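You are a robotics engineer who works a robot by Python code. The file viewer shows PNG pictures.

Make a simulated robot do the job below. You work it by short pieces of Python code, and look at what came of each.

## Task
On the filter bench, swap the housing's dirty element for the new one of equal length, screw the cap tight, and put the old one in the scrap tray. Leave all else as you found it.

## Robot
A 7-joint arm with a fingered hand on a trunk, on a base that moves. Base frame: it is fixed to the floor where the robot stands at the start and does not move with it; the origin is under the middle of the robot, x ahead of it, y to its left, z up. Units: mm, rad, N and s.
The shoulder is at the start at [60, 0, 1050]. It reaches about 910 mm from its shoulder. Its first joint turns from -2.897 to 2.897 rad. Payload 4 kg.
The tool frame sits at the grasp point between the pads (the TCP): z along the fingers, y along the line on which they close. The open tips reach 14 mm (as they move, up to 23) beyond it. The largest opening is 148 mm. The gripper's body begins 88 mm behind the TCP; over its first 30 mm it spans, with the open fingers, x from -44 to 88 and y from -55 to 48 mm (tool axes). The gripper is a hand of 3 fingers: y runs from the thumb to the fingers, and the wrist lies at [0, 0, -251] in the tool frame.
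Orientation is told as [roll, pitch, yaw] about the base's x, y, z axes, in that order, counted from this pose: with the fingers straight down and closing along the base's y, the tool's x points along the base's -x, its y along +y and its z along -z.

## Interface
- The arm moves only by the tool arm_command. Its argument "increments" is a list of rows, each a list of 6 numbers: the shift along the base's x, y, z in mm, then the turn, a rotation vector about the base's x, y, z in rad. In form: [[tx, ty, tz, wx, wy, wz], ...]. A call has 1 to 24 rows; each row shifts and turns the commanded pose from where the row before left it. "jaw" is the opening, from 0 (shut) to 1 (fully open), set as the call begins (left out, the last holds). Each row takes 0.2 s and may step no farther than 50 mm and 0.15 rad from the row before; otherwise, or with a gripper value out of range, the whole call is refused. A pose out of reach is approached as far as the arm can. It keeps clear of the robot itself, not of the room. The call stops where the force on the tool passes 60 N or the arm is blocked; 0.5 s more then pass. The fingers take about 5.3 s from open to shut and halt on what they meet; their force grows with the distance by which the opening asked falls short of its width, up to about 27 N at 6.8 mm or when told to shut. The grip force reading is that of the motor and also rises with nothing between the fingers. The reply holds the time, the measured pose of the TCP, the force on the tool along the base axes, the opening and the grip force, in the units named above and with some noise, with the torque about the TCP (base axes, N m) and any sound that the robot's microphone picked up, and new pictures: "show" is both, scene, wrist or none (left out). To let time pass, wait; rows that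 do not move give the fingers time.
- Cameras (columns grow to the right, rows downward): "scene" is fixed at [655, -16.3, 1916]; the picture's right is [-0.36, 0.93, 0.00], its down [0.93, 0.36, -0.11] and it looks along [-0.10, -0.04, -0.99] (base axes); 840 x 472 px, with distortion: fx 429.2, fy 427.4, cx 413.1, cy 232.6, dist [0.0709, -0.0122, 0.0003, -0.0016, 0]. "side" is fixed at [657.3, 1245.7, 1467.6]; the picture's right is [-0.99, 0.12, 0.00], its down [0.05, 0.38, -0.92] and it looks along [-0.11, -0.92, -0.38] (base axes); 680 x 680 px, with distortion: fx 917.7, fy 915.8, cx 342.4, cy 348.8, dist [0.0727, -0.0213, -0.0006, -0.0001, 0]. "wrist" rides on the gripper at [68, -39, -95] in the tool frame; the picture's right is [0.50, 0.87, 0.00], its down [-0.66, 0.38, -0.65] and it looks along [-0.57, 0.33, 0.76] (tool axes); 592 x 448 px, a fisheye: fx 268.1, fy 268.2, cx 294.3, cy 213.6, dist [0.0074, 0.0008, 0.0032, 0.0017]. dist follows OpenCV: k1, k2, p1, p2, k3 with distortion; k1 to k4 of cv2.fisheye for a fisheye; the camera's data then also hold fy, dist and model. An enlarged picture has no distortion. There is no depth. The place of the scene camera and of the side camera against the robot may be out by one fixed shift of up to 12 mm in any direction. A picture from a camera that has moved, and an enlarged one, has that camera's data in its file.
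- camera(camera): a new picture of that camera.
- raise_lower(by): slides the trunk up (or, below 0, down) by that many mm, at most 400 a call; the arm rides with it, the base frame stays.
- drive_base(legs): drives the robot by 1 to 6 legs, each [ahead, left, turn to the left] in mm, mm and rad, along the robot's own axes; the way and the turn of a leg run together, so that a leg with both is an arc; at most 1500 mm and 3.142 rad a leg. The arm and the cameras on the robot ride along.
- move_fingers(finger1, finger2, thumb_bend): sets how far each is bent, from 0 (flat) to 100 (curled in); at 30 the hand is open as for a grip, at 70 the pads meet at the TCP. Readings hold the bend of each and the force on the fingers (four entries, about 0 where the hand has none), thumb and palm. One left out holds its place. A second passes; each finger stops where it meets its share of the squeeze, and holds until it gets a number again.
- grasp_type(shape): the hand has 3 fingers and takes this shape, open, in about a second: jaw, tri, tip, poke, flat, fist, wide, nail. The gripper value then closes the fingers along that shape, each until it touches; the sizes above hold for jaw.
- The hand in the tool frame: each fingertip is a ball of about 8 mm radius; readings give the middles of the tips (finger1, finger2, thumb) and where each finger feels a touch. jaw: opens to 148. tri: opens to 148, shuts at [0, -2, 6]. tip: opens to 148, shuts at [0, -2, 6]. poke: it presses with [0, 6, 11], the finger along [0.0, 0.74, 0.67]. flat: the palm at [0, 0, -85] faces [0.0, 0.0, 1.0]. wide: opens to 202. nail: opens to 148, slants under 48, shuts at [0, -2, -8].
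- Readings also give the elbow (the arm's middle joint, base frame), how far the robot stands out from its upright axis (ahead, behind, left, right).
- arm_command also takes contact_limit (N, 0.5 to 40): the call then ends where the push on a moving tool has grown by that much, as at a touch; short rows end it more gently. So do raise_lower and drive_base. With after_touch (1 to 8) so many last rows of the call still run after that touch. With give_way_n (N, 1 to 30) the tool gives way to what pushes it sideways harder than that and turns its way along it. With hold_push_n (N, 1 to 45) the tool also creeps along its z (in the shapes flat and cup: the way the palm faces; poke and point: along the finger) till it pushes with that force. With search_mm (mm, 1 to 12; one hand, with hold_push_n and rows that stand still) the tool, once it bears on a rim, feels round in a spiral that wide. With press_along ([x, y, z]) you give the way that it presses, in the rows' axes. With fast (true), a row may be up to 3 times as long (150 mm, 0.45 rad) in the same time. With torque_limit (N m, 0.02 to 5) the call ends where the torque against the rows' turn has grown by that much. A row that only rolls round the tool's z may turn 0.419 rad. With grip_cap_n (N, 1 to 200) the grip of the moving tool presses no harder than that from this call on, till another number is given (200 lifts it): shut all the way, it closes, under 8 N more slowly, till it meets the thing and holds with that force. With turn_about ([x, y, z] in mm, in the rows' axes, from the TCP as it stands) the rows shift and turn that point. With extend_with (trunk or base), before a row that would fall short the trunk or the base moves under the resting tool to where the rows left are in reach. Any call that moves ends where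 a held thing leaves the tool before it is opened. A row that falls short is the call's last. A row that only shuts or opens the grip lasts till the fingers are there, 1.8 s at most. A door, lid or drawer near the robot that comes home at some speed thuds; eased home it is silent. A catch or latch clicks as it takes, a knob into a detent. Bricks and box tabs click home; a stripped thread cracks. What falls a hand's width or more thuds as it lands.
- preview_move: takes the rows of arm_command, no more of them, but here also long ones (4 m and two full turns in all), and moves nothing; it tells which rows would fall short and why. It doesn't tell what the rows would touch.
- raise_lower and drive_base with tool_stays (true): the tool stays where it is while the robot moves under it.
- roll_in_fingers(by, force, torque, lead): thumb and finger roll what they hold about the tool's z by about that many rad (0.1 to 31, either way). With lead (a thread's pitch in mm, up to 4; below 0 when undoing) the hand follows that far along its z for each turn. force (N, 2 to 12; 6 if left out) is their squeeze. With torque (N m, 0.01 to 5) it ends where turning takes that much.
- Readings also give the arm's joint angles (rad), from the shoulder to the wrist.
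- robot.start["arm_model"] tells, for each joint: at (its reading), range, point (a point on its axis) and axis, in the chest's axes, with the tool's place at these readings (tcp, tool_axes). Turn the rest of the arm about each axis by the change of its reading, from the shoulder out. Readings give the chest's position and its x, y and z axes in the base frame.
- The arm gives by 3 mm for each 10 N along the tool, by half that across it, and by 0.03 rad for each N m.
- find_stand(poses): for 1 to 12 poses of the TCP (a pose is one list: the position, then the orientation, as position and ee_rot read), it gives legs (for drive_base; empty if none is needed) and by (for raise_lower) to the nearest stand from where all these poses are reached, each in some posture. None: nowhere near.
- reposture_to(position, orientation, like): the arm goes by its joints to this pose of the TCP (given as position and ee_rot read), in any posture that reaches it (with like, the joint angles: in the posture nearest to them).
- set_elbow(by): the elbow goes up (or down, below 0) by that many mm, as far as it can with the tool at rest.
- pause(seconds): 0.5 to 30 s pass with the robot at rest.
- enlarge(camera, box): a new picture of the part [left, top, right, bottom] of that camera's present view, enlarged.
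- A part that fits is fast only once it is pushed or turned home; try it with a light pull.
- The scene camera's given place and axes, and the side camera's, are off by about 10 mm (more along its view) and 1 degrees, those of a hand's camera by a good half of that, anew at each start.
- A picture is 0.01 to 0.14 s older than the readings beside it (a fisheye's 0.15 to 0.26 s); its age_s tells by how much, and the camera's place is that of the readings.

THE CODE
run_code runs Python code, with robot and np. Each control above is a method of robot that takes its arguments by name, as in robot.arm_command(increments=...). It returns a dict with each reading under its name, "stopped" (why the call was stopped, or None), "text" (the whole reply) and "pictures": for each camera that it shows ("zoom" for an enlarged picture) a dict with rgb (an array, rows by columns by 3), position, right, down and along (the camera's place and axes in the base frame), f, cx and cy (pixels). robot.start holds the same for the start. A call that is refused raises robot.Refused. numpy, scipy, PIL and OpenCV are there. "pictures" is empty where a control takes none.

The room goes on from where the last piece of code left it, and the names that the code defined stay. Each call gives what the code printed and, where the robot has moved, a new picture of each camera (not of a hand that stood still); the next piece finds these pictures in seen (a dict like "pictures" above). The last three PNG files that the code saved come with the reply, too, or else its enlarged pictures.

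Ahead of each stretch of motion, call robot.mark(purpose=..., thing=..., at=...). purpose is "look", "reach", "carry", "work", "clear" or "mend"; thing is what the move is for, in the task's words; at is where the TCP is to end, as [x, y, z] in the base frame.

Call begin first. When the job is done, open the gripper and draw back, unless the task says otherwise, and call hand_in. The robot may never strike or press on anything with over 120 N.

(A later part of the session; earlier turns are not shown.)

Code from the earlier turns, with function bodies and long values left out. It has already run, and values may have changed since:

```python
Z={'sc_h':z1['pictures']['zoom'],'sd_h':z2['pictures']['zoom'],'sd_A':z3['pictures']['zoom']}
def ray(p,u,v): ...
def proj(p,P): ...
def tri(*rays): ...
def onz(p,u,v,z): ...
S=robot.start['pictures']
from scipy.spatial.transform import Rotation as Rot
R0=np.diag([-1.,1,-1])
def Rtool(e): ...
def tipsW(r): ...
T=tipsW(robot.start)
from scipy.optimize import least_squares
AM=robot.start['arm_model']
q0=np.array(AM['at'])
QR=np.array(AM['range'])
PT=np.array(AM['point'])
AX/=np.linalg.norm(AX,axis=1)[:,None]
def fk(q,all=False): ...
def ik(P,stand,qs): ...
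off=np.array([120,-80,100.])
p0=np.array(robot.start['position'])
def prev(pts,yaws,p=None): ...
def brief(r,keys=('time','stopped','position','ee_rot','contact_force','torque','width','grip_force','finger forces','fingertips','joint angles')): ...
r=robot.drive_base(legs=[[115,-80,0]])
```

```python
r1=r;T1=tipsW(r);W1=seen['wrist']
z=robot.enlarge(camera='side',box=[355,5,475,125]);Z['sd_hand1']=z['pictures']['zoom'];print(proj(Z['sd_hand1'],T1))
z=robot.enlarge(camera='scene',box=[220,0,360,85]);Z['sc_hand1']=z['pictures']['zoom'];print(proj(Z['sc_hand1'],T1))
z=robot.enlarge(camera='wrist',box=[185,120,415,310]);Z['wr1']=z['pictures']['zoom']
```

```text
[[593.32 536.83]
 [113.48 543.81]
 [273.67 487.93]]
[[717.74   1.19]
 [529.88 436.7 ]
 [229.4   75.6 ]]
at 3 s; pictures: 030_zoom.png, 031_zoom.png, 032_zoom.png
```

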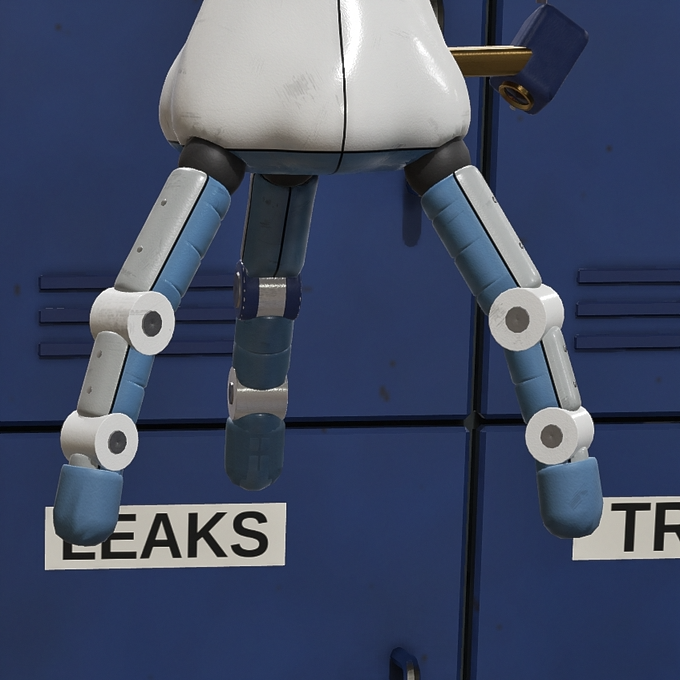

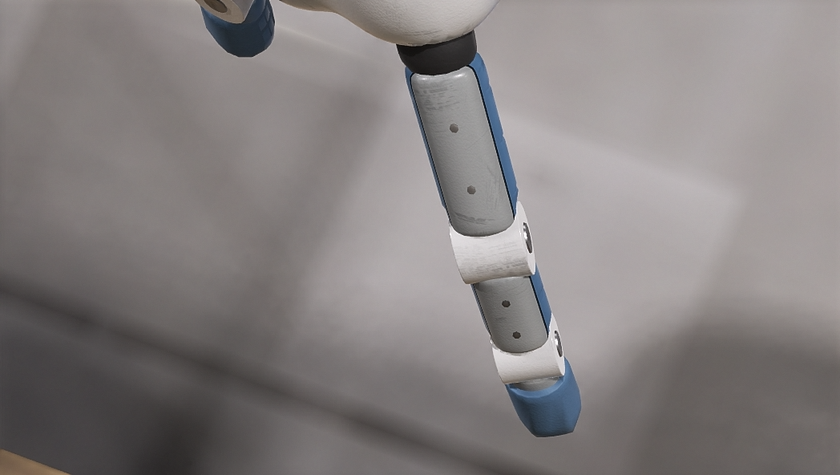

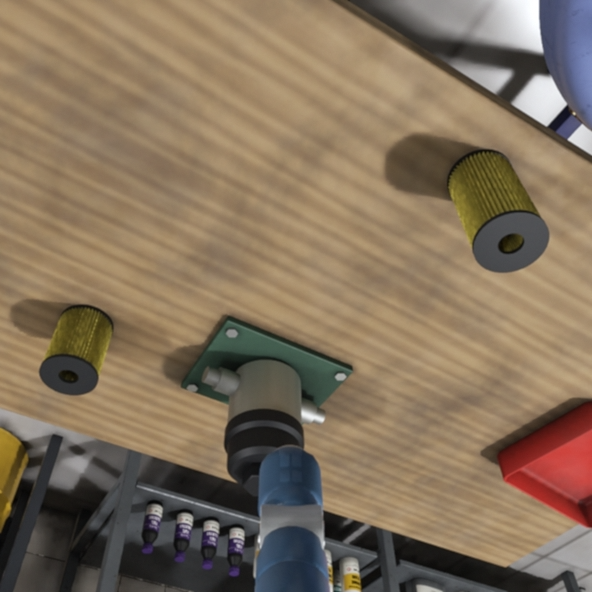

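```python
CAL={'scene':np.zeros(6),'side':np.zeros(6),'wrist':np.zeros(6)}
def cor(p,cam,c=None):
    c=CAL[cam] if c is None else c
    R=np.array([p['right'],p['down'],p['along']],float).T
    q=dict(p);q['position']=np.array(p['position'])+R@c[:3]
    R2=R@Rot.from_rotvec(c[3:]).as_matrix();q['right'],q['down'],q['along']=R2.T
    return q
OBS=[] # cam, pic, name or xyz, uv, sigma px
def ob(cam,p,n,uv,s): OBS.append((cam,{k:v for k,v in p.items() if k!='rgb'},n,np.array(uv,float),s))
for n,u1,u2 in [('hex',(519.5,273.5),(284,141)),('b++',(627,386),(157,567)),('b-+',(690,219),(448,551)),('b--',(471,135),(447,410)),('b+-',(406,300),(180,423))]:
    ob('scene',Z['sc_h'],n,u1,1.5);ob('side',Z['sd_h'],n,u2,2)
ob('scene',Z['sc_A'],'A',(422,212.5),1.5);ob('side',Z['sd_A'],'A',(331,184),2)
ob('scene',Z['sc_T'],'c-+',(588,51),2);ob('side',Z['sd_T'],'c-+',(659,451),2)
ob('scene',S['scene'],'c--',(202,76),1);ob('side',S['side'],'c--',(357,253),1)
ob('scene',S['scene'],'c+-',(93,305),1);ob('side',S['side'],'c+-',(77,263),1)
ob('scene',Z['sc_h'],'B',(171.5,176.5),1.5)
for n,uv in [('A',(495.5,239)),('b--',(257.5,292)),('b-+',(376,329)),('hex',(279,457))]: ob('wrist',Z['wr0'],n,uv,1.5)
for n,uv in [('A',(511,241.5)),('b--',(232,333)),('b-+',(341,377)),('b+-',(192.5,388)),('B',(69,375))]: ob('wrist',Z['wr1'],n,uv,1.5)
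for P,uv in zip(T,[(587,515),(99,526),(237,443)]): ob('side',Z['sd_hand'],P,uv,4)
for P,uv in zip(T1,[(571,510),(86,517),(254,463)]): ob('side',Z['sd_hand1'],P,uv,4)
ob('scene',Z['sc_hand'],T[1],(559,348),4);ob('scene',Z['sc_hand1'],T1[1],(549,409),4);ob('scene',Z['sc_hand1'],T1[2],(245,29),4)
def bundle(verbose=True):
    global PTS
    names=sorted({o[2] for o in OBS if isinstance(o[2],str)})
    x0=np.r_[np.zeros(18),np.concatenate([tri(*[ray(o[1],*o[3]) for o in OBS if isinstance(o[2],str) and o[2]==n])[0] for n in names])]
    def un(x): return dict(zip(('scene','side','wrist'),x[:18].reshape(3,6))),dict(zip(names,x[18:].reshape(-1,3)))
    def f(x):
        c,P=un(x);res=[]
        for cam,p,n,uv,s in OBS:
            res+=list((proj(cor(p,cam,c[cam]),P[n] if isinstance(n,str) else n)[0]-uv)/s)
        for cam,k in (('scene',1),('side',1),('wrist',.5)):
            res+=list(c[cam]/(k*np.array([7,7,10,.012,.012,.012])))
        res+=[(P['c-+'][2]-P['c--'][2])/1,(P['c+-'][2]-P['c--'][2])/1]+[(P[b][2]-P['b--'][2])/.5 for b in ('b++','b+-','b-+')]
        return np.array(res)
    s=least_squares(f,x0,x_scale='jac');c,PTS=un(s.x);CAL.update(c)
    sd=np.sqrt(np.diag(np.linalg.inv(s.jac.T@s.jac)))
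    if verbose:
        print('rms',np.sqrt(np.mean(s.fun**2)),'max',np.abs(s.fun).max(),np.abs(s.fun).argmax()//2)
        for k in c: print(k,c[k][:3],np.degrees(c[k][3:]))
        for i,n in enumerate(names): print(n,PTS[n],sd[18+3*i:21+3*i])
bundle()
```

```text
rms 0.5179420838446076 max 1.5391964014467416 38
scene [-0.91 -2.21 15.39] [-0.33 -0.47 -0.57]
side [7.56 7.79 1.75] [ 0.04 -0.07  0.16]
wrist [-2.78  0.86 -3.71] [ 0.28 -0.12 -0.28]
A [433.89 -71.96 981.16] [1.15 1.45 1.29]
B [ 784.46 -313.47  958.24] [1.93 2.   2.96]
b++ [804.8  -38.24 897.06] [1.97 2.22 2.01]
b+- [ 807.43 -176.29  897.02] [1.88 2.11 2.  ]
b-+ [702.81 -39.92 897.01] [1.73 2.   1.95]
b-- [ 705.18 -177.79  896.97] [1.64 1.93 1.95]
c+- [ 980.26 -680.41  878.99] [3.24 4.86 2.5 ]
c-+ [367.88 457.52 879.44] [2.71 3.41 2.35]
c-- [ 384.65 -684.8   879.07] [2.47 4.75 2.37]
hex [ 753.59 -107.27 1030.47] [1.6  1.8  1.85]
at 3 s; pictures: none, as the robot has not moved
```

```python
LOG=[]
def ease(n,k=0.25):
    t=(np.arange(n)+.5)/n;w=np.minimum(1,np.minimum(t,1-t)/k+.15);return w/w.sum()
def arm(rows,**kw):
    global r
    r=robot.arm_command(increments=[[float(a) for a in x] for x in rows],**kw);LOG.append({k:v for k,v in r.items() if k!='pictures'});return r
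def line(d,dyaw=0,n=None,v=35,even_turn=False):
    d=np.array(d,float)
    if n is None: n=max(2,int(np.ceil(max(np.linalg.norm(d)/v,abs(dyaw)/0.118))))
    w=ease(n);return [list(d*a)+[0,0,dyaw*(1/n if even_turn else a)] for a in w]
robot.mark(purpose='reach',thing='housing cap',at=[754,-107,1003])
d=np.array([753.6,-107.3,1075])-r['position']
rows=line(d,-3.58,24,even_turn=True)
print(robot.preview_move(increments=[[float(a) for a in x] for x in rows])['text'])
arm(rows,jaw=0.72);print(r['text'])
```

```text
every row is in reach
fingertips at the last pose, as now bent (base frame): [[802.0, -175.0, 1069.0], [673.0, -114.0, 1069.0], [790.0, -33.0, 1069.0]]
time: 8.8
position: [754.3, -106.4, 1075.7]
ee_rot: [-0.006, -0.001, 2.705]
contact_force: [0.1, -0.7, 0.7]
torque: [0.02, 0.03, -0.03]
width: 105.5
grip_force: 0.1
shape: jaw
bend: [41.0, 41.0, 42.0]
finger forces: [0.0, 0.0, 0.0, 0.0, 0.0, 0.0]
fingertips: [[53.0, 31.4, 5.5], [-53.0, 29.8, 5.8], [-0.1, -61.0, 6.7]]
joint angles: [-0.349, 0.892, -0.853, 1.044, 0.637, 1.443, 1.641]
elbow: [444.0, -12.5, 1338.2]
joints allow a turn about the tool's z of: [1.396, -5.061]
trunk travel left (down, up): [-579.0, 11.0]
robot x, y, heading: [115.8, -81.2, 0.004]
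stands out: [749.0, 344.0, 340.0, 325.0]
chest position: [113.6, -81.1, 1144.7]
chest axes: [[1.0, 0.0016, -0.0001], [-0.0016, 1.0, -0.0001], [0.0001, 0.0001, 1.0]]
at 9 s; pictures: scene, wrist, side
```

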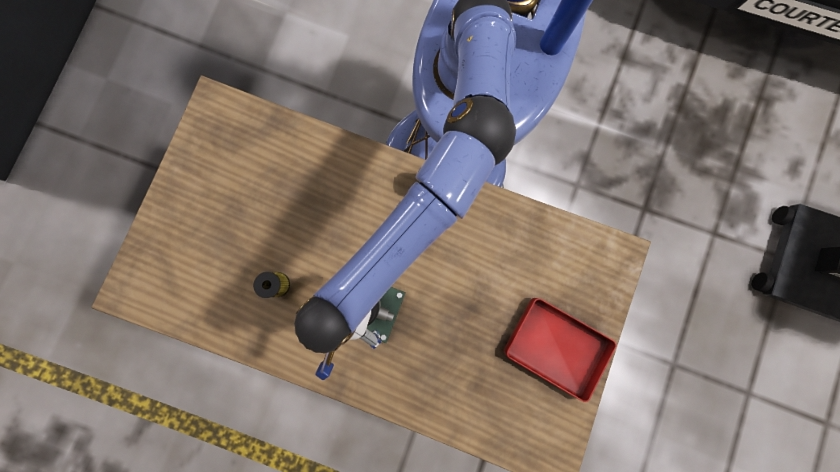

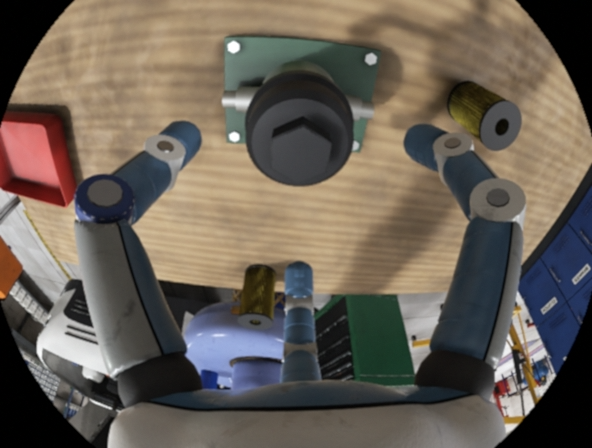

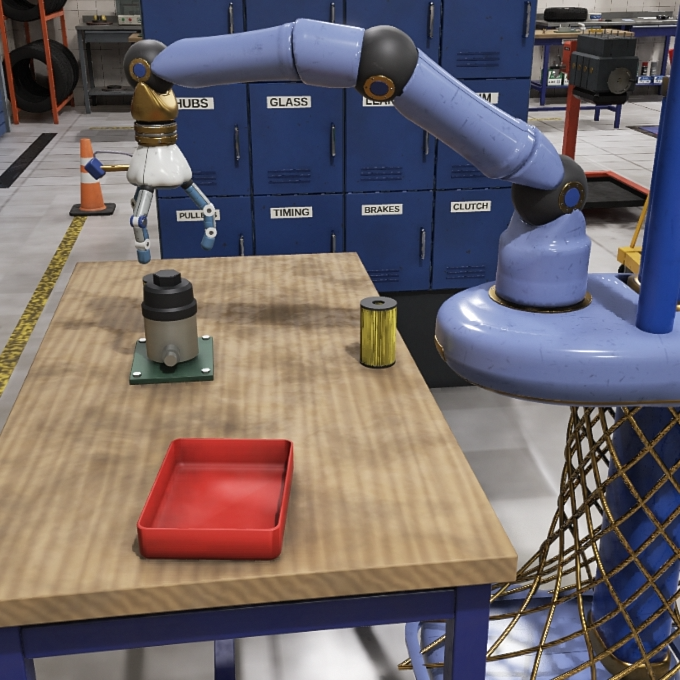

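```python
r2=r;T2=tipsW(r)
c=robot.camera(camera='wrist');print(c.keys());print(c['text']);W2=c['pictures']['wrist'];print(W2['position'],seen['wrist']['position'])
z=robot.enlarge(camera='side',box=[110,190,240,330]);Z['sd_hand2']=z['pictures']['zoom'];print(proj(cor(Z['sd_hand2'],'side'),T2))
z=robot.enlarge(camera='wrist',box=[215,25,390,195]);Z['wr2']=z['pictures']['zoom'];print(Z['wr2']['position'])
for n in ('hex','b++','b+-','b-+','b--'): print(n,proj(cor(Z['wr2'],'wrist'),PTS[n]))
z=robot.enlarge(camera='wrist',box=[395,65,535,185]);Z['wr2B']=z['pictures']['zoom'];print(Z['wr2B']['position'])
print(proj(cor(Z['wr2B'],'wrist'),PTS['B']),proj(cor(Z['wr2B'],'wrist'),T2[0]))
print(proj(cor(W2,'wrist'),T2),proj(cor(W2,'wrist'),PTS['A']))
```

```text
dict_keys(['stopped', 'text', 'taken', 'pictures'])
taken
[ 832.3 -100.7 1171.1] [ 832.3 -100.7 1171.1]
[[187.06 242.58]
 [486.64 272.48]
 [190.74 340.63]]
[ 832.3 -100.7 1171.1]
hex [[281.58 499.26]]
b++ [[ 76.27 125.18]]
b+- [[508.78 162.  ]]
b-+ [[100.93 432.31]]
b-- [[436.57 456.02]]
[ 832.3 -100.7 1171.1]
[[353.55 342.04]] [[ 60.62 429.44]]
[[417.32 148.75]
 [296.86 273.99]
 [183.43 145.71]] [[257.38 322.91]]
at 9 s; pictures: 037_zoom.png, 038_zoom.png, 039_zoom.png
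```

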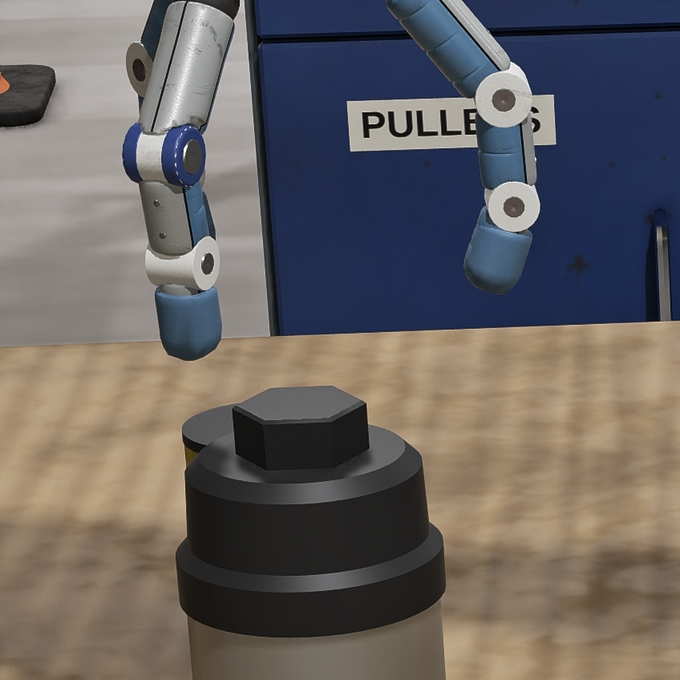

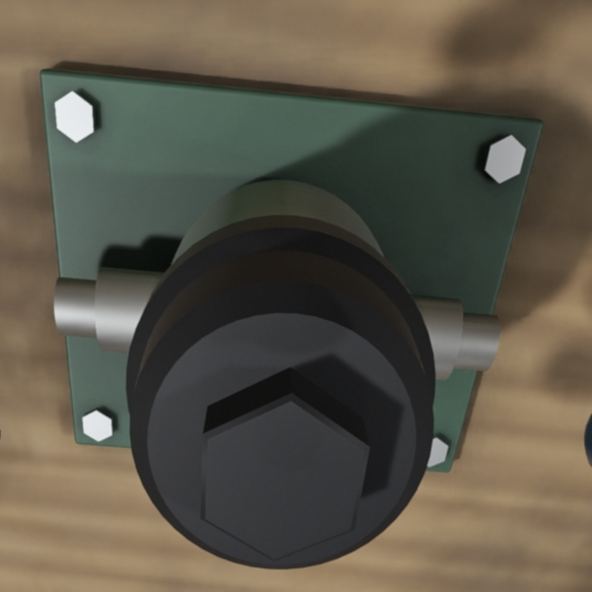

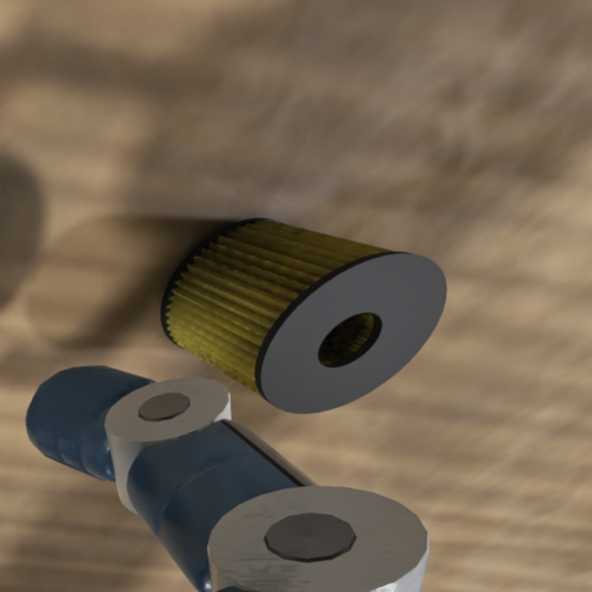

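```python
for n,uv in [('hex',(283.5,485)),('b++',(74,117)),('b+-',(505.5,160)),('b-+',(97,425)),('b--',(434,451))]: ob('wrist',Z['wr2'],n,uv,2.5)
ob('wrist',Z['wr2B'],'B',(350,339),3)
ob('side',Z['sd_hand2'],T2[1],(492,268),4);ob('side',Z['sd_hand2'],T2[2],(191,333),4)
for P,uv in zip(T2,[(421,142),(298.5,275),(184,139)]): ob('wrist',W2,P,uv,2)
bundle()
def sdy(p,u,v,y):
    o,d=ray(cor(p,'side'),u,v);return o+d*(y-o[1])/d[1]
H=PTS['hex'].copy()
for n,(u,v),dy in [('hex top',(284,141),0),('cap top edge',(287,209),32),('upper cyl top',(290,229),37.5),('upper cyl bottom',(292,290),37.5),('ring top',(294,305),42),('ring bottom',(296,346),42),('plate bottom',(303,606),81)]:
    print(n,sdy(Z['sd_h'],u,v,H[1]+dy))
print(np.mean([PTS[b] for b in ('b++','b+-','b-+','b--')],0))
```

```text
rms 0.5788561264734626 max 1.5677703634538755 55
scene [-3.68 -2.33 15.11] [-0.34 -0.23 -0.58]
side [ 5.84 10.21  0.05] [0.1  0.02 0.02]
wrist [-4.12  3.35 -2.15] [ 0.54  0.09 -0.31]
A [433.75 -71.1  980.67] [0.57 0.67 0.76]
B [ 783.88 -312.21  957.6 ] [0.89 1.03 1.59]
b++ [804.75 -36.95 895.6 ] [0.68 0.85 0.99]
b+- [ 806.79 -175.07  895.63] [0.68 0.84 1.02]
b-+ [702.76 -38.5  895.58] [0.66 0.75 0.96]
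b-- [ 704.96 -176.59  895.56] [0.66 0.75 0.94]
c+- [ 979.26 -677.35  878.69] [2.37 3.29 1.95]
c-+ [367.65 459.92 879.34] [2.01 2.18 1.73]
c-- [ 384.35 -682.4   878.91] [2.07 3.77 1.8 ]
hex [ 753.77 -106.75 1028.72] [0.61 0.67 0.9 ]
hex top [ 754.05 -106.75 1029.03]
cap top edge [ 752.41  -74.75 1014.1 ]
upper cyl top [ 751.49  -69.25 1008.5 ]
upper cyl bottom [752.42 -69.25 985.74]
ring top [751.78 -64.75 981.7 ]
ring bottom [752.19 -64.75 966.23]
plate bottom [753.75 -25.75 882.67]
[ 754.81 -106.77  895.59]
at 9 s; pictures: none, as the robot has not moved
```

```python
H=np.array([754.0,-106.8])
robot.mark(purpose='reach',thing='housing cap',at=[754,-106.8,1003.5])
d=np.r_[H,1003.5]-r['position']
arm(line(d,-1.2,11),jaw=0.66);brief(r)
if r['stopped'] is None and np.linalg.norm(r['contact_force'])<4:
    arm([[0]*6]*3,jaw=0.0);print(r['text'])
```

```text
time 11.5
stopped None
position [755.5, -107.5, 1003.2]
ee_rot [0.0, -0.005, 1.508]
contact_force [-0.1, -0.1, 0.7]
torque [0.01, 0.0, 0.02]
width 96.8
grip_force 0.0
finger forces [0.0, 0.0, 0.0, 0.0, 0.0, 0.0]
fingertips [[48.5, 28.8, 6.2], [-48.4, 26.8, 6.1], [-0.6, -57.1, 6.2]]
joint angles [-0.438, 1.038, -1.021, 1.164, 0.853, 1.36, 2.716]
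time: 13.5
position: [755.3, -107.7, 1002.1]
ee_rot: [0.0, -0.005, 1.506]
contact_force: [0.4, 0.1, -0.5]
mean force: [0.28, -0.14, 0.0]
torque: [0.04, 0.0, -0.12]
width: 68.7
grip_force: 26.7
shape: jaw
bend: [52.0, 51.0, 51.0]
finger forces: [22.9, 23.2, 0.0, 0.0, 25.1, 0.0]
fingertips: [[36.7, 20.3, 5.6], [-38.0, 21.1, 5.3], [0.2, -42.2, 4.9]]
touch: [[32.2, 17.8, 5.4], [-32.8, 19.5, 6.0], [-0.8, -36.8, 6.1]]
joint angles: [-0.436, 1.038, -1.021, 1.162, 0.853, 1.358, 2.717]
elbow: [461.3, 19.7, 1299.4]
joints allow a turn about the tool's z of: [0.349, -6.283]
trunk travel left (down, up): [-579.0, 11.0]
robot x, y, heading: [115.9, -81.2, 0.004]
stands out: [719.0, 344.0, 340.0, 325.0]
chest position: [113.8, -81.1, 1144.3]
chest axes: [[1.0, 0.0015, -0.0003], [-0.0015, 1.0, 0.0], [0.0003, 0.0, 1.0]]
at 14 s; pictures: scene, wrist, side
```

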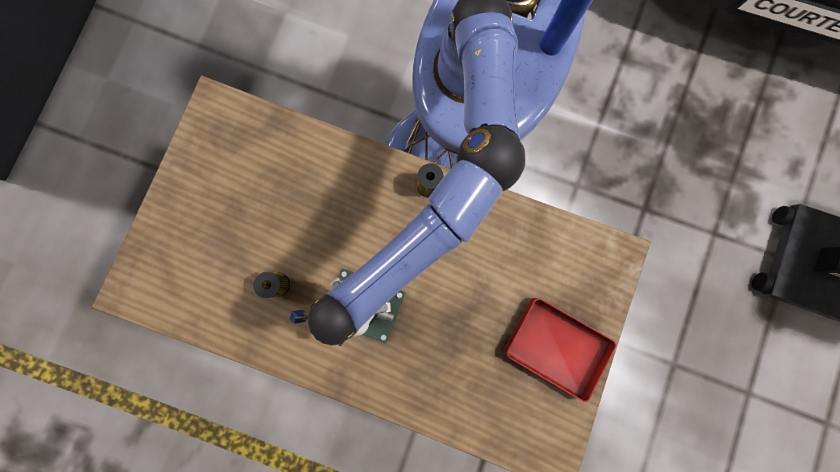

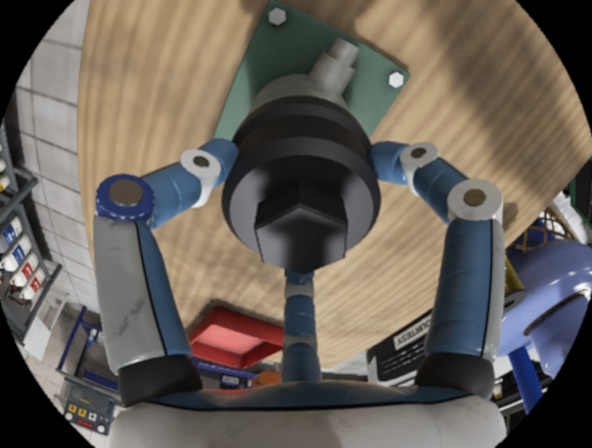

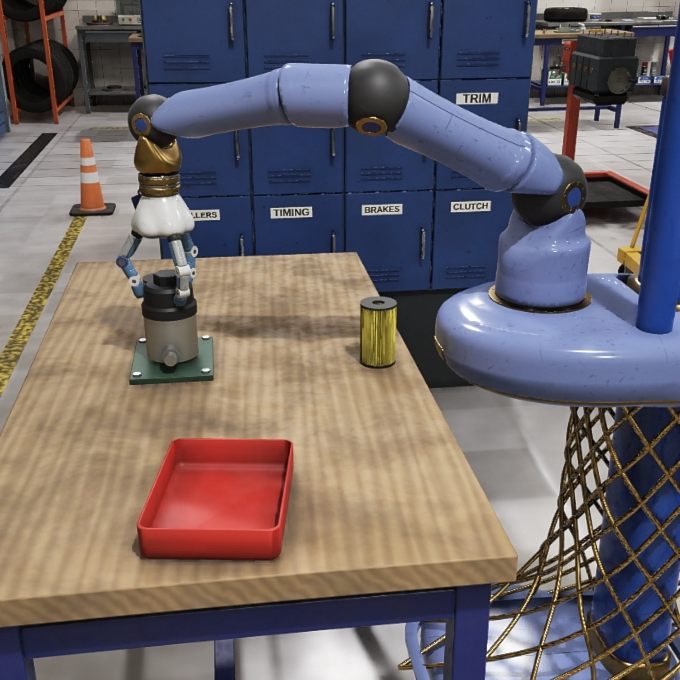

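```python
def circ(r):
    t=np.array(r['fingertips']);A=np.c_[2*t[:,:2],np.ones(3)];s=np.linalg.solve(A,(t[:,:2]**2).sum(1))
    c=np.r_[s[:2],t[:,2].mean()];return c,np.sqrt(s[2]+s[0]**2+s[1]**2),np.array(r['position'])+Rtool(r['ee_rot'])@c
print(circ(r));r_grip0=r
z=robot.enlarge(camera='side',box=[110,250,230,370]);Z['sd_grip0']=z['pictures']['zoom']
W3=seen['wrist']
robot.mark(purpose='work',thing='housing cap',at=[755,-107,1006])
arm([[0,0,0.4*a,0,0,a] for a in (0.04,0.07,0.1,0.12,0.14,0.14,0.14,0.14,0.11)]);brief(r);print(circ(r))
z=robot.enlarge(camera='side',box=[110,250,230,370]);Z['sd_grip1']=z['pictures']['zoom']
```

```text
(array([-0.87,  0.33,  5.27]), np.float64(42.54520024242526), array([ 755.03, -106.79,  996.84]))
time 15.7
stopped None
position [755.6, -107.1, 1003.0]
ee_rot [-0.002, -0.001, 2.511]
contact_force [2.7, 1.1, 2.1]
torque [0.07, 0.04, -0.04]
width 68.7
grip_force 26.7
finger forces [26.4, 23.1, 0.0, 0.0, 26.8, 0.0]
fingertips [[36.8, 20.8, 5.4], [-35.8, 22.0, 4.1], [0.2, -42.2, 4.9]]
joint angles [-0.38, 0.969, -0.857, 1.164, 0.707, 1.295, 1.778]
(array([ 0.15, -0.04,  4.8 ]), np.float64(42.16302713090835), array([ 755.74, -107.15,  998.2 ]))
at 16 s; pictures: scene, wrist, side, 043_zoom.png, 045_zoom.png
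```

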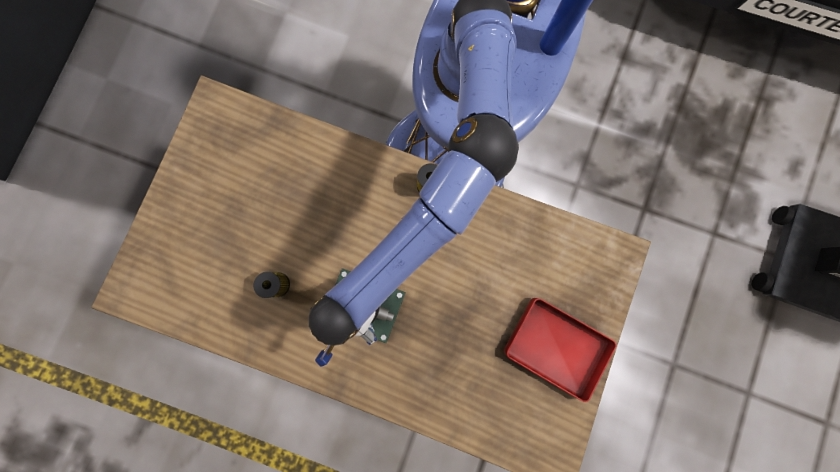

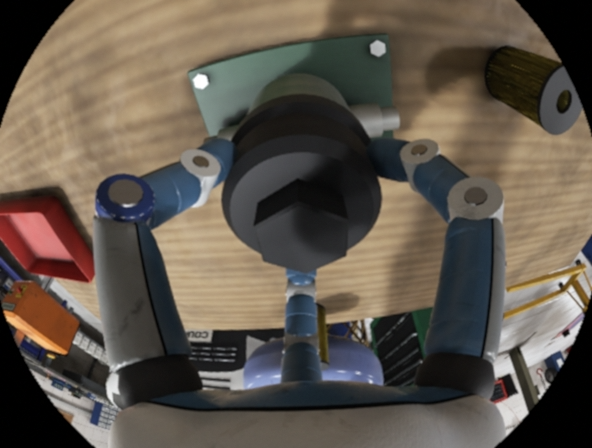

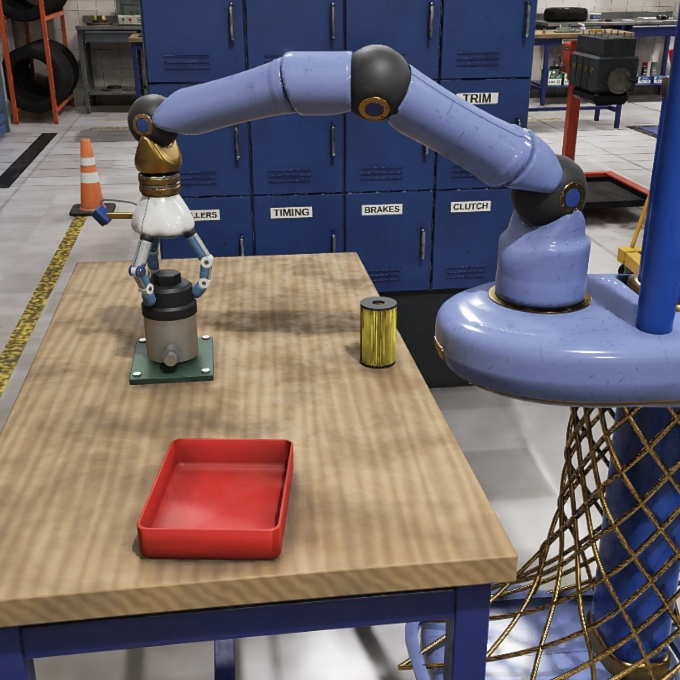

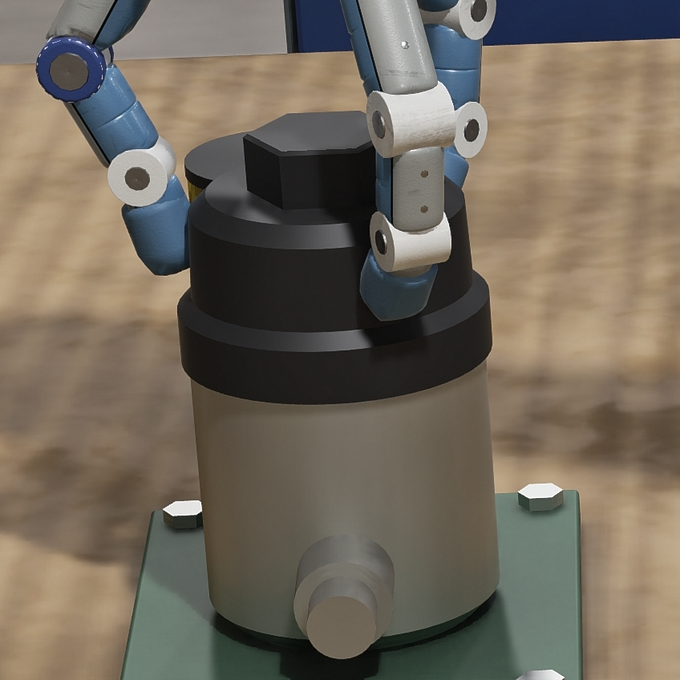

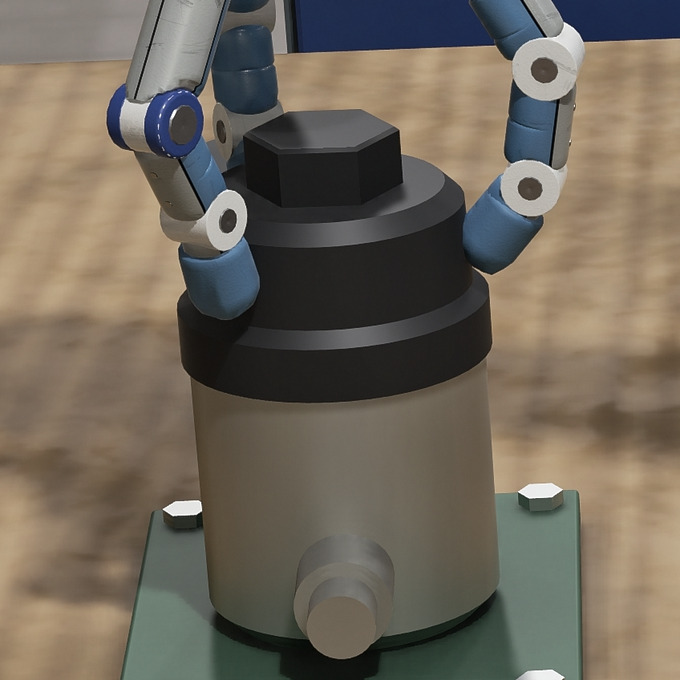

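```python
print([l for l in r['text'].split('\n') if 'allow' in l or 'sound' in l])
robot.mark(purpose='work',thing='housing cap',at=[755,-107,1007])
w=ease(20,0.15)
arm([[0,0,4.6*a,0,0,4.6*a] for a in w]+[[0]*6]*2);print(r['text']);print(circ(r))
z=robot.enlarge(camera='side',box=[110,250,230,370]);Z['sd_grip2']=z['pictures']['zoom']
```

```text
["joints allow a turn about the tool's z of: [1.396, -5.411]"]
time: 20.1
position: [754.6, -106.7, 1005.3]
ee_rot: [-0.001, -0.001, 0.817]
contact_force: [-3.2, -0.1, -8.0]
mean force: [-2.64, -0.15, -7.84]
torque: [0.06, -0.04, -0.02]
width: 68.2
grip_force: 27.2
shape: jaw
bend: [52.0, 51.0, 51.0]
finger forces: [24.1, 24.1, 0.0, 0.0, 24.2, 0.1]
fingertips: [[36.0, 21.2, 5.5], [-37.7, 20.8, 5.6], [0.2, -42.2, 4.9]]
touch: [[33.4, 18.4, 5.9], [-32.9, 20.5, 6.4], [-1.0, -37.8, 5.6]]
joint angles: [0.066, 0.81, 0.035, 1.164, -0.026, 1.168, -2.421]
elbow: [440.1, -95.2, 1349.3]
joints allow a turn about the tool's z of: [5.934, -0.873]
trunk travel left (down, up): [-579.0, 11.0]
robot x, y, heading: [115.8, -81.2, 0.004]
stands out: [704.0, 344.0, 340.0, 325.0]
chest position: [113.3, -81.0, 1144.0]
chest axes: [[1.0, 0.0016, -0.0005], [-0.0016, 1.0, 0.0], [0.0005, 0.0, 1.0]]
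(array([-0.74,  0.14,  5.33]), np.float64(42.34689563912818), array([ 755.01, -106.07,  999.97]))
at 20 s; pictures: scene, wrist, side, 048_zoom.png
```

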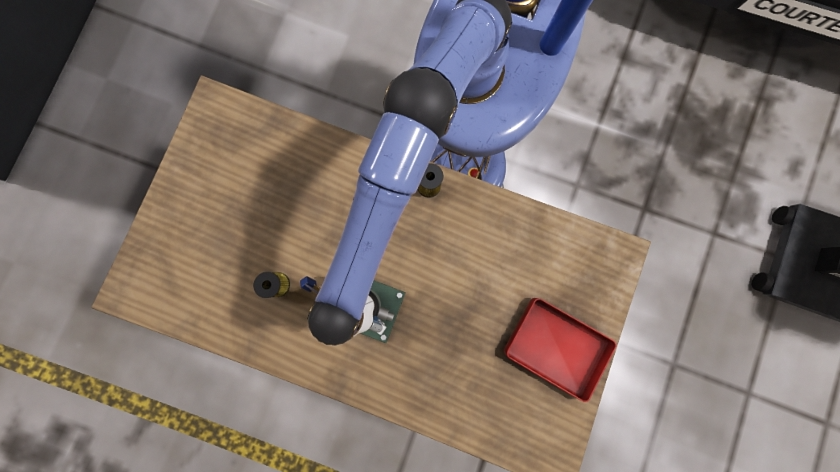

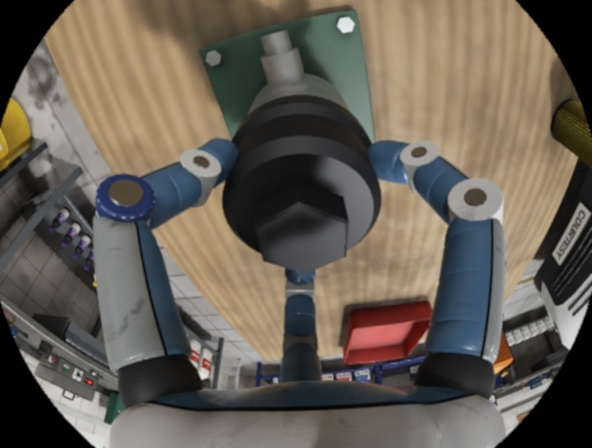

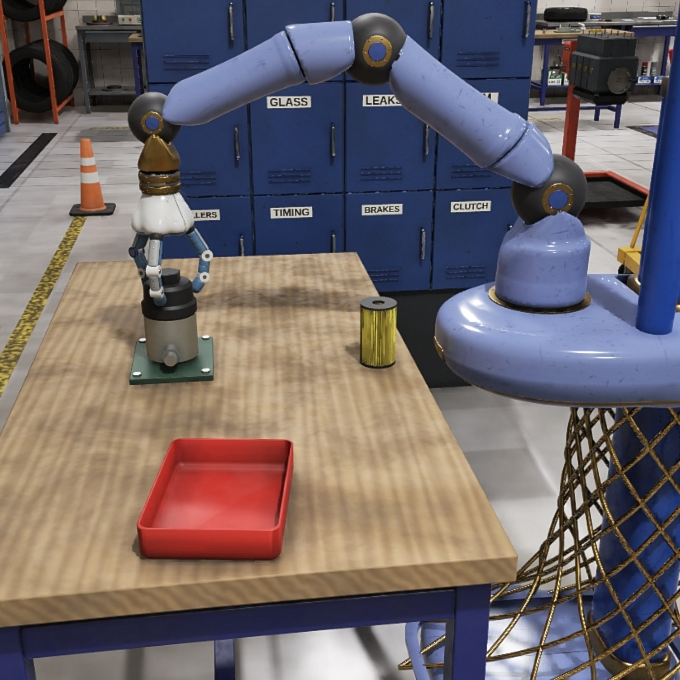

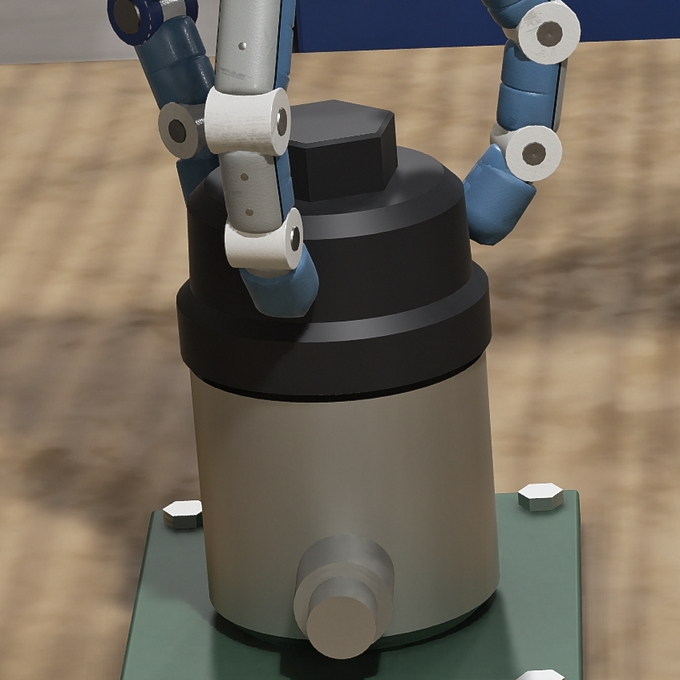

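```python
robot.mark(purpose='work',thing='housing cap',at=[755,-107,1006])
arm([[0,0,0,0,0,a] for a in (0.16,0.26,0.24,0.14)]+[[0]*6]*2);print(r['text']);print(circ(r))
z=robot.enlarge(camera='side',box=[110,250,230,370]);Z['sd_grip3']=z['pictures']['zoom']
```

```text
time: 21.5
position: [754.8, -107.1, 1005.6]
ee_rot: [0.0, -0.002, 1.619]
contact_force: [0.8, 1.0, -5.7]
mean force: [0.92, 1.33, -5.74]
torque: [0.07, -0.01, 0.02]
width: 68.3
grip_force: 27.1
shape: jaw
bend: [52.0, 51.0, 51.0]
finger forces: [22.6, 24.5, 0.0, 0.0, 26.3, 0.1]
fingertips: [[36.0, 21.2, 5.5], [-37.4, 21.5, 5.9], [0.2, -42.2, 4.9]]
touch: [[32.2, 18.0, 6.0], [-32.9, 18.6, 6.1], [-0.5, -37.2, 5.4]]
joint angles: [0.323, 0.864, 0.513, 1.164, -0.408, 1.211, -3.009]
elbow: [440.9, -152.4, 1338.4]
joints allow a turn about the tool's z of: [6.283, 0.0]
trunk travel left (down, up): [-579.0, 11.0]
robot x, y, heading: [115.9, -81.1, 0.004]
stands out: [719.0, 344.0, 340.0, 325.0]
chest position: [115.4, -81.5, 1144.2]
chest axes: [[1.0, 0.0018, -0.0006], [-0.0018, 1.0, -0.0001], [0.0006, 0.0001, 1.0]]
(array([-0.79,  0.16,  5.43]), np.float64(42.3761530061425), array([ 754.6 , -106.31, 1000.17]))
at 22 s; pictures: scene, wrist, side, 051_zoom.png
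```

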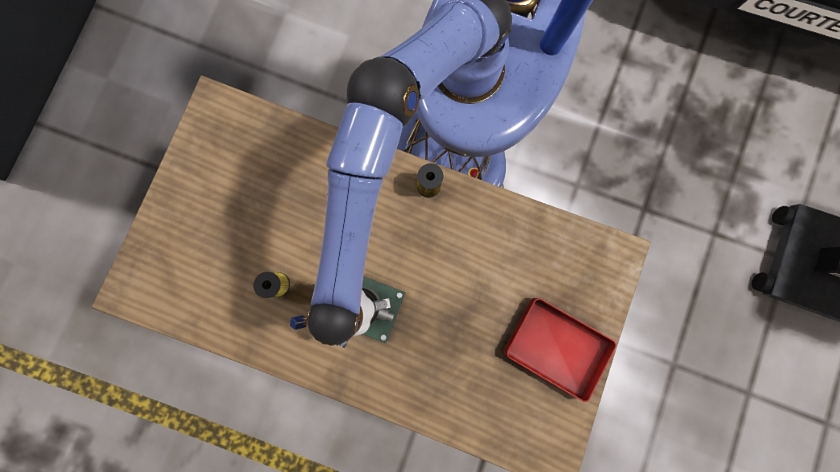

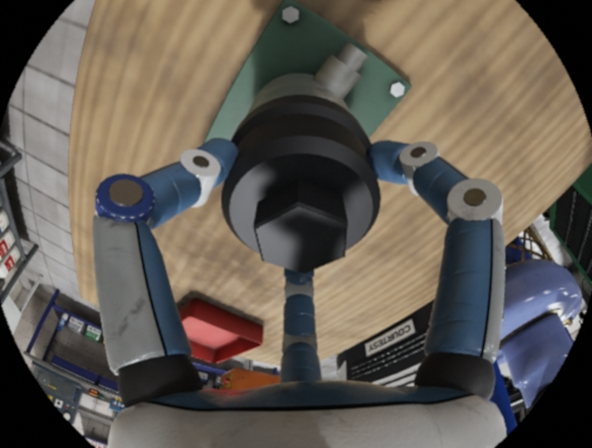

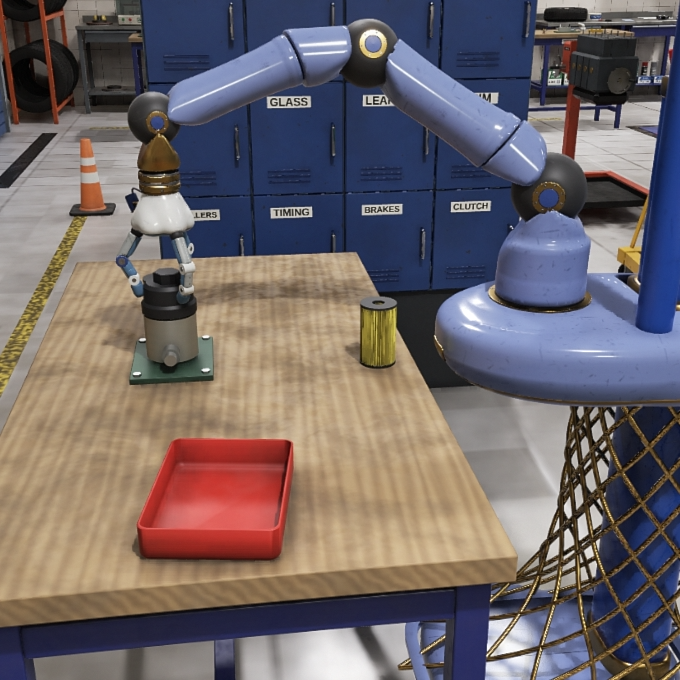

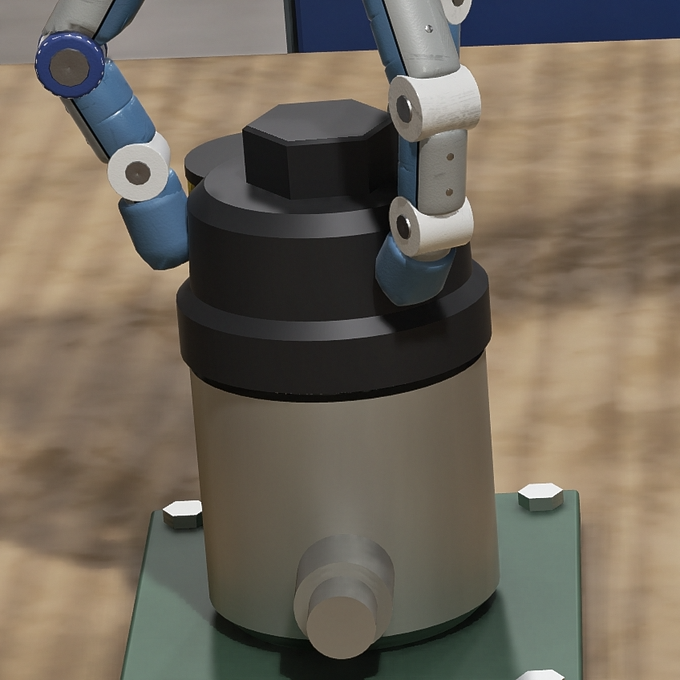

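```python
turned=6.4
robot.mark(purpose='reach',thing='housing cap',at=[755,-107,1006])
w=ease(18,0.12)
arm([[0]*6]+[[0,0,-1.5*a,0,0,-6.0*a] for a in w],jaw=0.6);brief(r)
if r['stopped'] is None:
    arm([[0]*6]*2,jaw=0.0);print(r['text']);print(circ(r))
```

```text
time 27.4
stopped None
position [754.7, -106.0, 1006.4]
ee_rot [0.0, 0.001, 1.9]
contact_force [-0.2, -0.1, 0.6]
torque [0.01, -0.03, 0.0]
width 88.6
grip_force 0.1
finger forces [0.0, 0.1, 0.0, 0.1, 0.0, 0.0]
fingertips [[45.3, 25.1, 6.0], [-45.0, 26.4, 6.6], [0.0, -54.0, 6.2]]
joint angles [-0.318, 0.922, -0.716, 1.155, 0.583, 1.26, 2.45]
time: 29.1
position: [755.0, -105.9, 1006.1]
ee_rot: [0.001, 0.0, 1.904]
contact_force: [2.4, 1.1, 0.6]
mean force: [0.23, 0.11, 0.15]
torque: [-0.01, 0.05, 0.04]
width: 67.1
grip_force: 26.4
shape: jaw
bend: [52.0, 51.0, 52.0]
finger forces: [22.9, 23.3, 0.1, 0.0, 25.7, 0.0]
fingertips: [[35.9, 21.4, 6.8], [-37.5, 22.4, 6.0], [0.0, -40.9, 4.1]]
touch: [[30.8, 18.0, 5.3], [-33.3, 19.3, 6.6], [0.1, -36.3, 6.2]]
joint angles: [-0.318, 0.922, -0.714, 1.155, 0.581, 1.258, 2.447]
elbow: [450.7, -14.7, 1328.0]
joints allow a turn about the tool's z of: [0.698, -6.109]
trunk travel left (down, up): [-580.0, 10.0]
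robot x, y, heading: [115.9, -81.2, 0.004]
stands out: [727.0, 344.0, 340.0, 325.0]
chest position: [115.1, -80.9, 1146.0]
chest axes: [[1.0, 0.0017, -0.0003], [-0.0017, 1.0, -0.0002], [0.0003, 0.0002, 1.0]]
(array([-1.08,  1.22,  5.63]), np.float64(42.13084246426775), array([ 753.49, -105.28, 1000.47]))
at 29 s; pictures: scene, wrist, side
```

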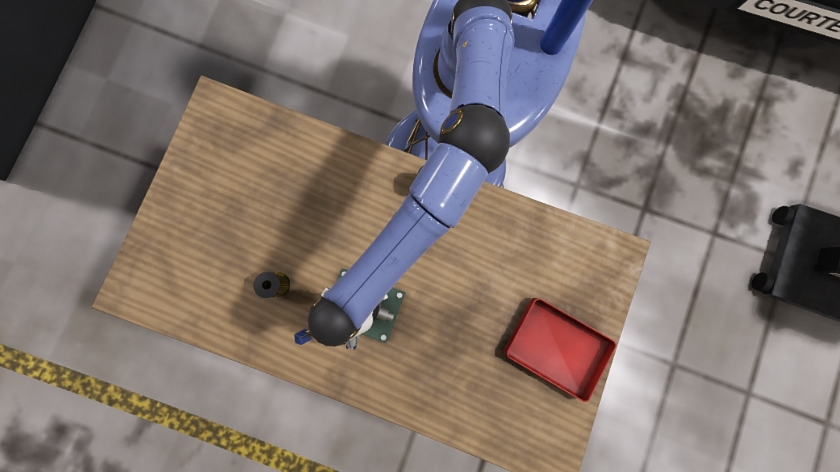

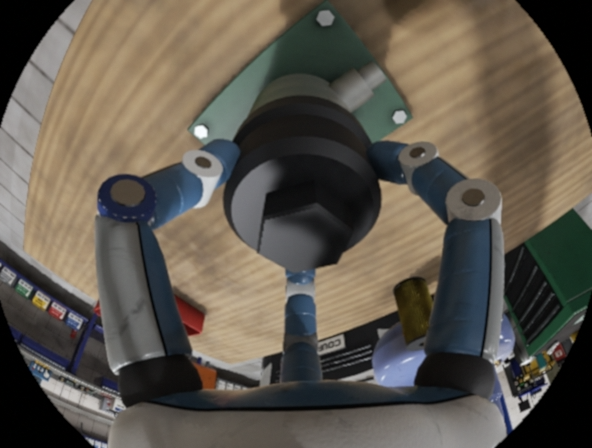

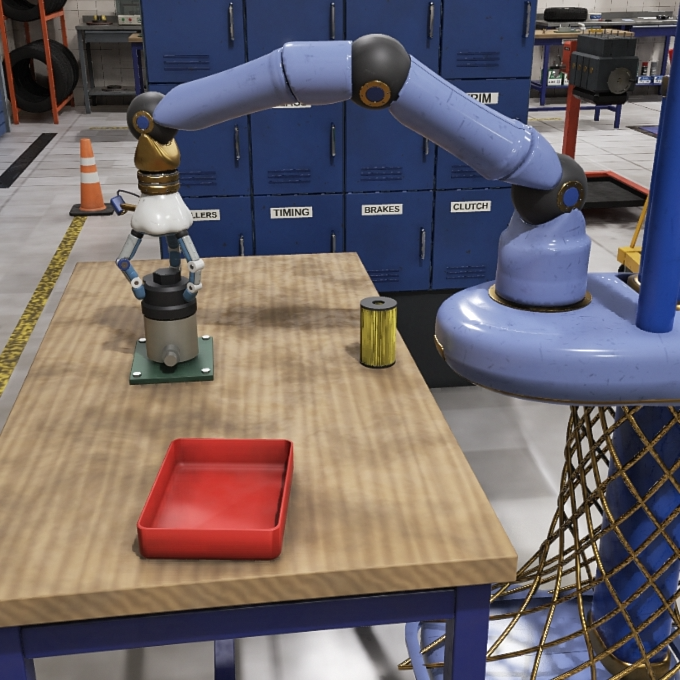

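```python
robot.mark(purpose='work',thing='housing cap',at=[755,-107,1010])
w=ease(12,0.15)
arm([[0,0,3.7*a,0,0,3.3*a] for a in w]+[[0]*6]*2);print(r['text']);print(circ(r));turned+=3.3
z=robot.enlarge(camera='side',box=[110,250,230,370]);Z['sd_grip4']=z['pictures']['zoom']
```

```text
time: 32.0
position: [753.8, -105.6, 1008.2]
ee_rot: [-0.003, 0.003, -1.077]
contact_force: [-2.1, 1.8, -3.7]
mean force: [-1.79, 2.86, -3.36]
torque: [0.04, -0.05, -0.04]
width: 67.0
grip_force: 27.1
shape: jaw
bend: [52.0, 52.0, 52.0]
finger forces: [24.7, 24.1, 0.1, 0.0, 24.8, 0.1]
fingertips: [[35.9, 21.4, 6.8], [-36.8, 20.5, 6.3], [0.0, -40.9, 4.1]]
touch: [[31.0, 19.0, 6.3], [-33.3, 18.9, 6.7], [-0.2, -35.9, 6.2]]
joint angles: [0.037, 0.81, -0.016, 1.162, 0.014, 1.171, -0.545]
elbow: [444.3, -91.9, 1351.7]
joints allow a turn about the tool's z of: [4.014, -2.793]
trunk travel left (down, up): [-580.0, 10.0]
robot x, y, heading: [115.8, -81.2, 0.004]
stands out: [709.0, 344.0, 340.0, 325.0]
chest position: [115.0, -80.7, 1145.9]
chest axes: [[1.0, 0.0015, -0.0002], [-0.0015, 1.0, -0.0003], [0.0002, 0.0003, 1.0]]
(array([-0.2 ,  0.71,  5.73]), np.float64(41.60897038900221), array([ 754.5 , -105.43, 1002.46]))
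at 32 s; pictures: scene, wrist, side, 057_zoom.png
```

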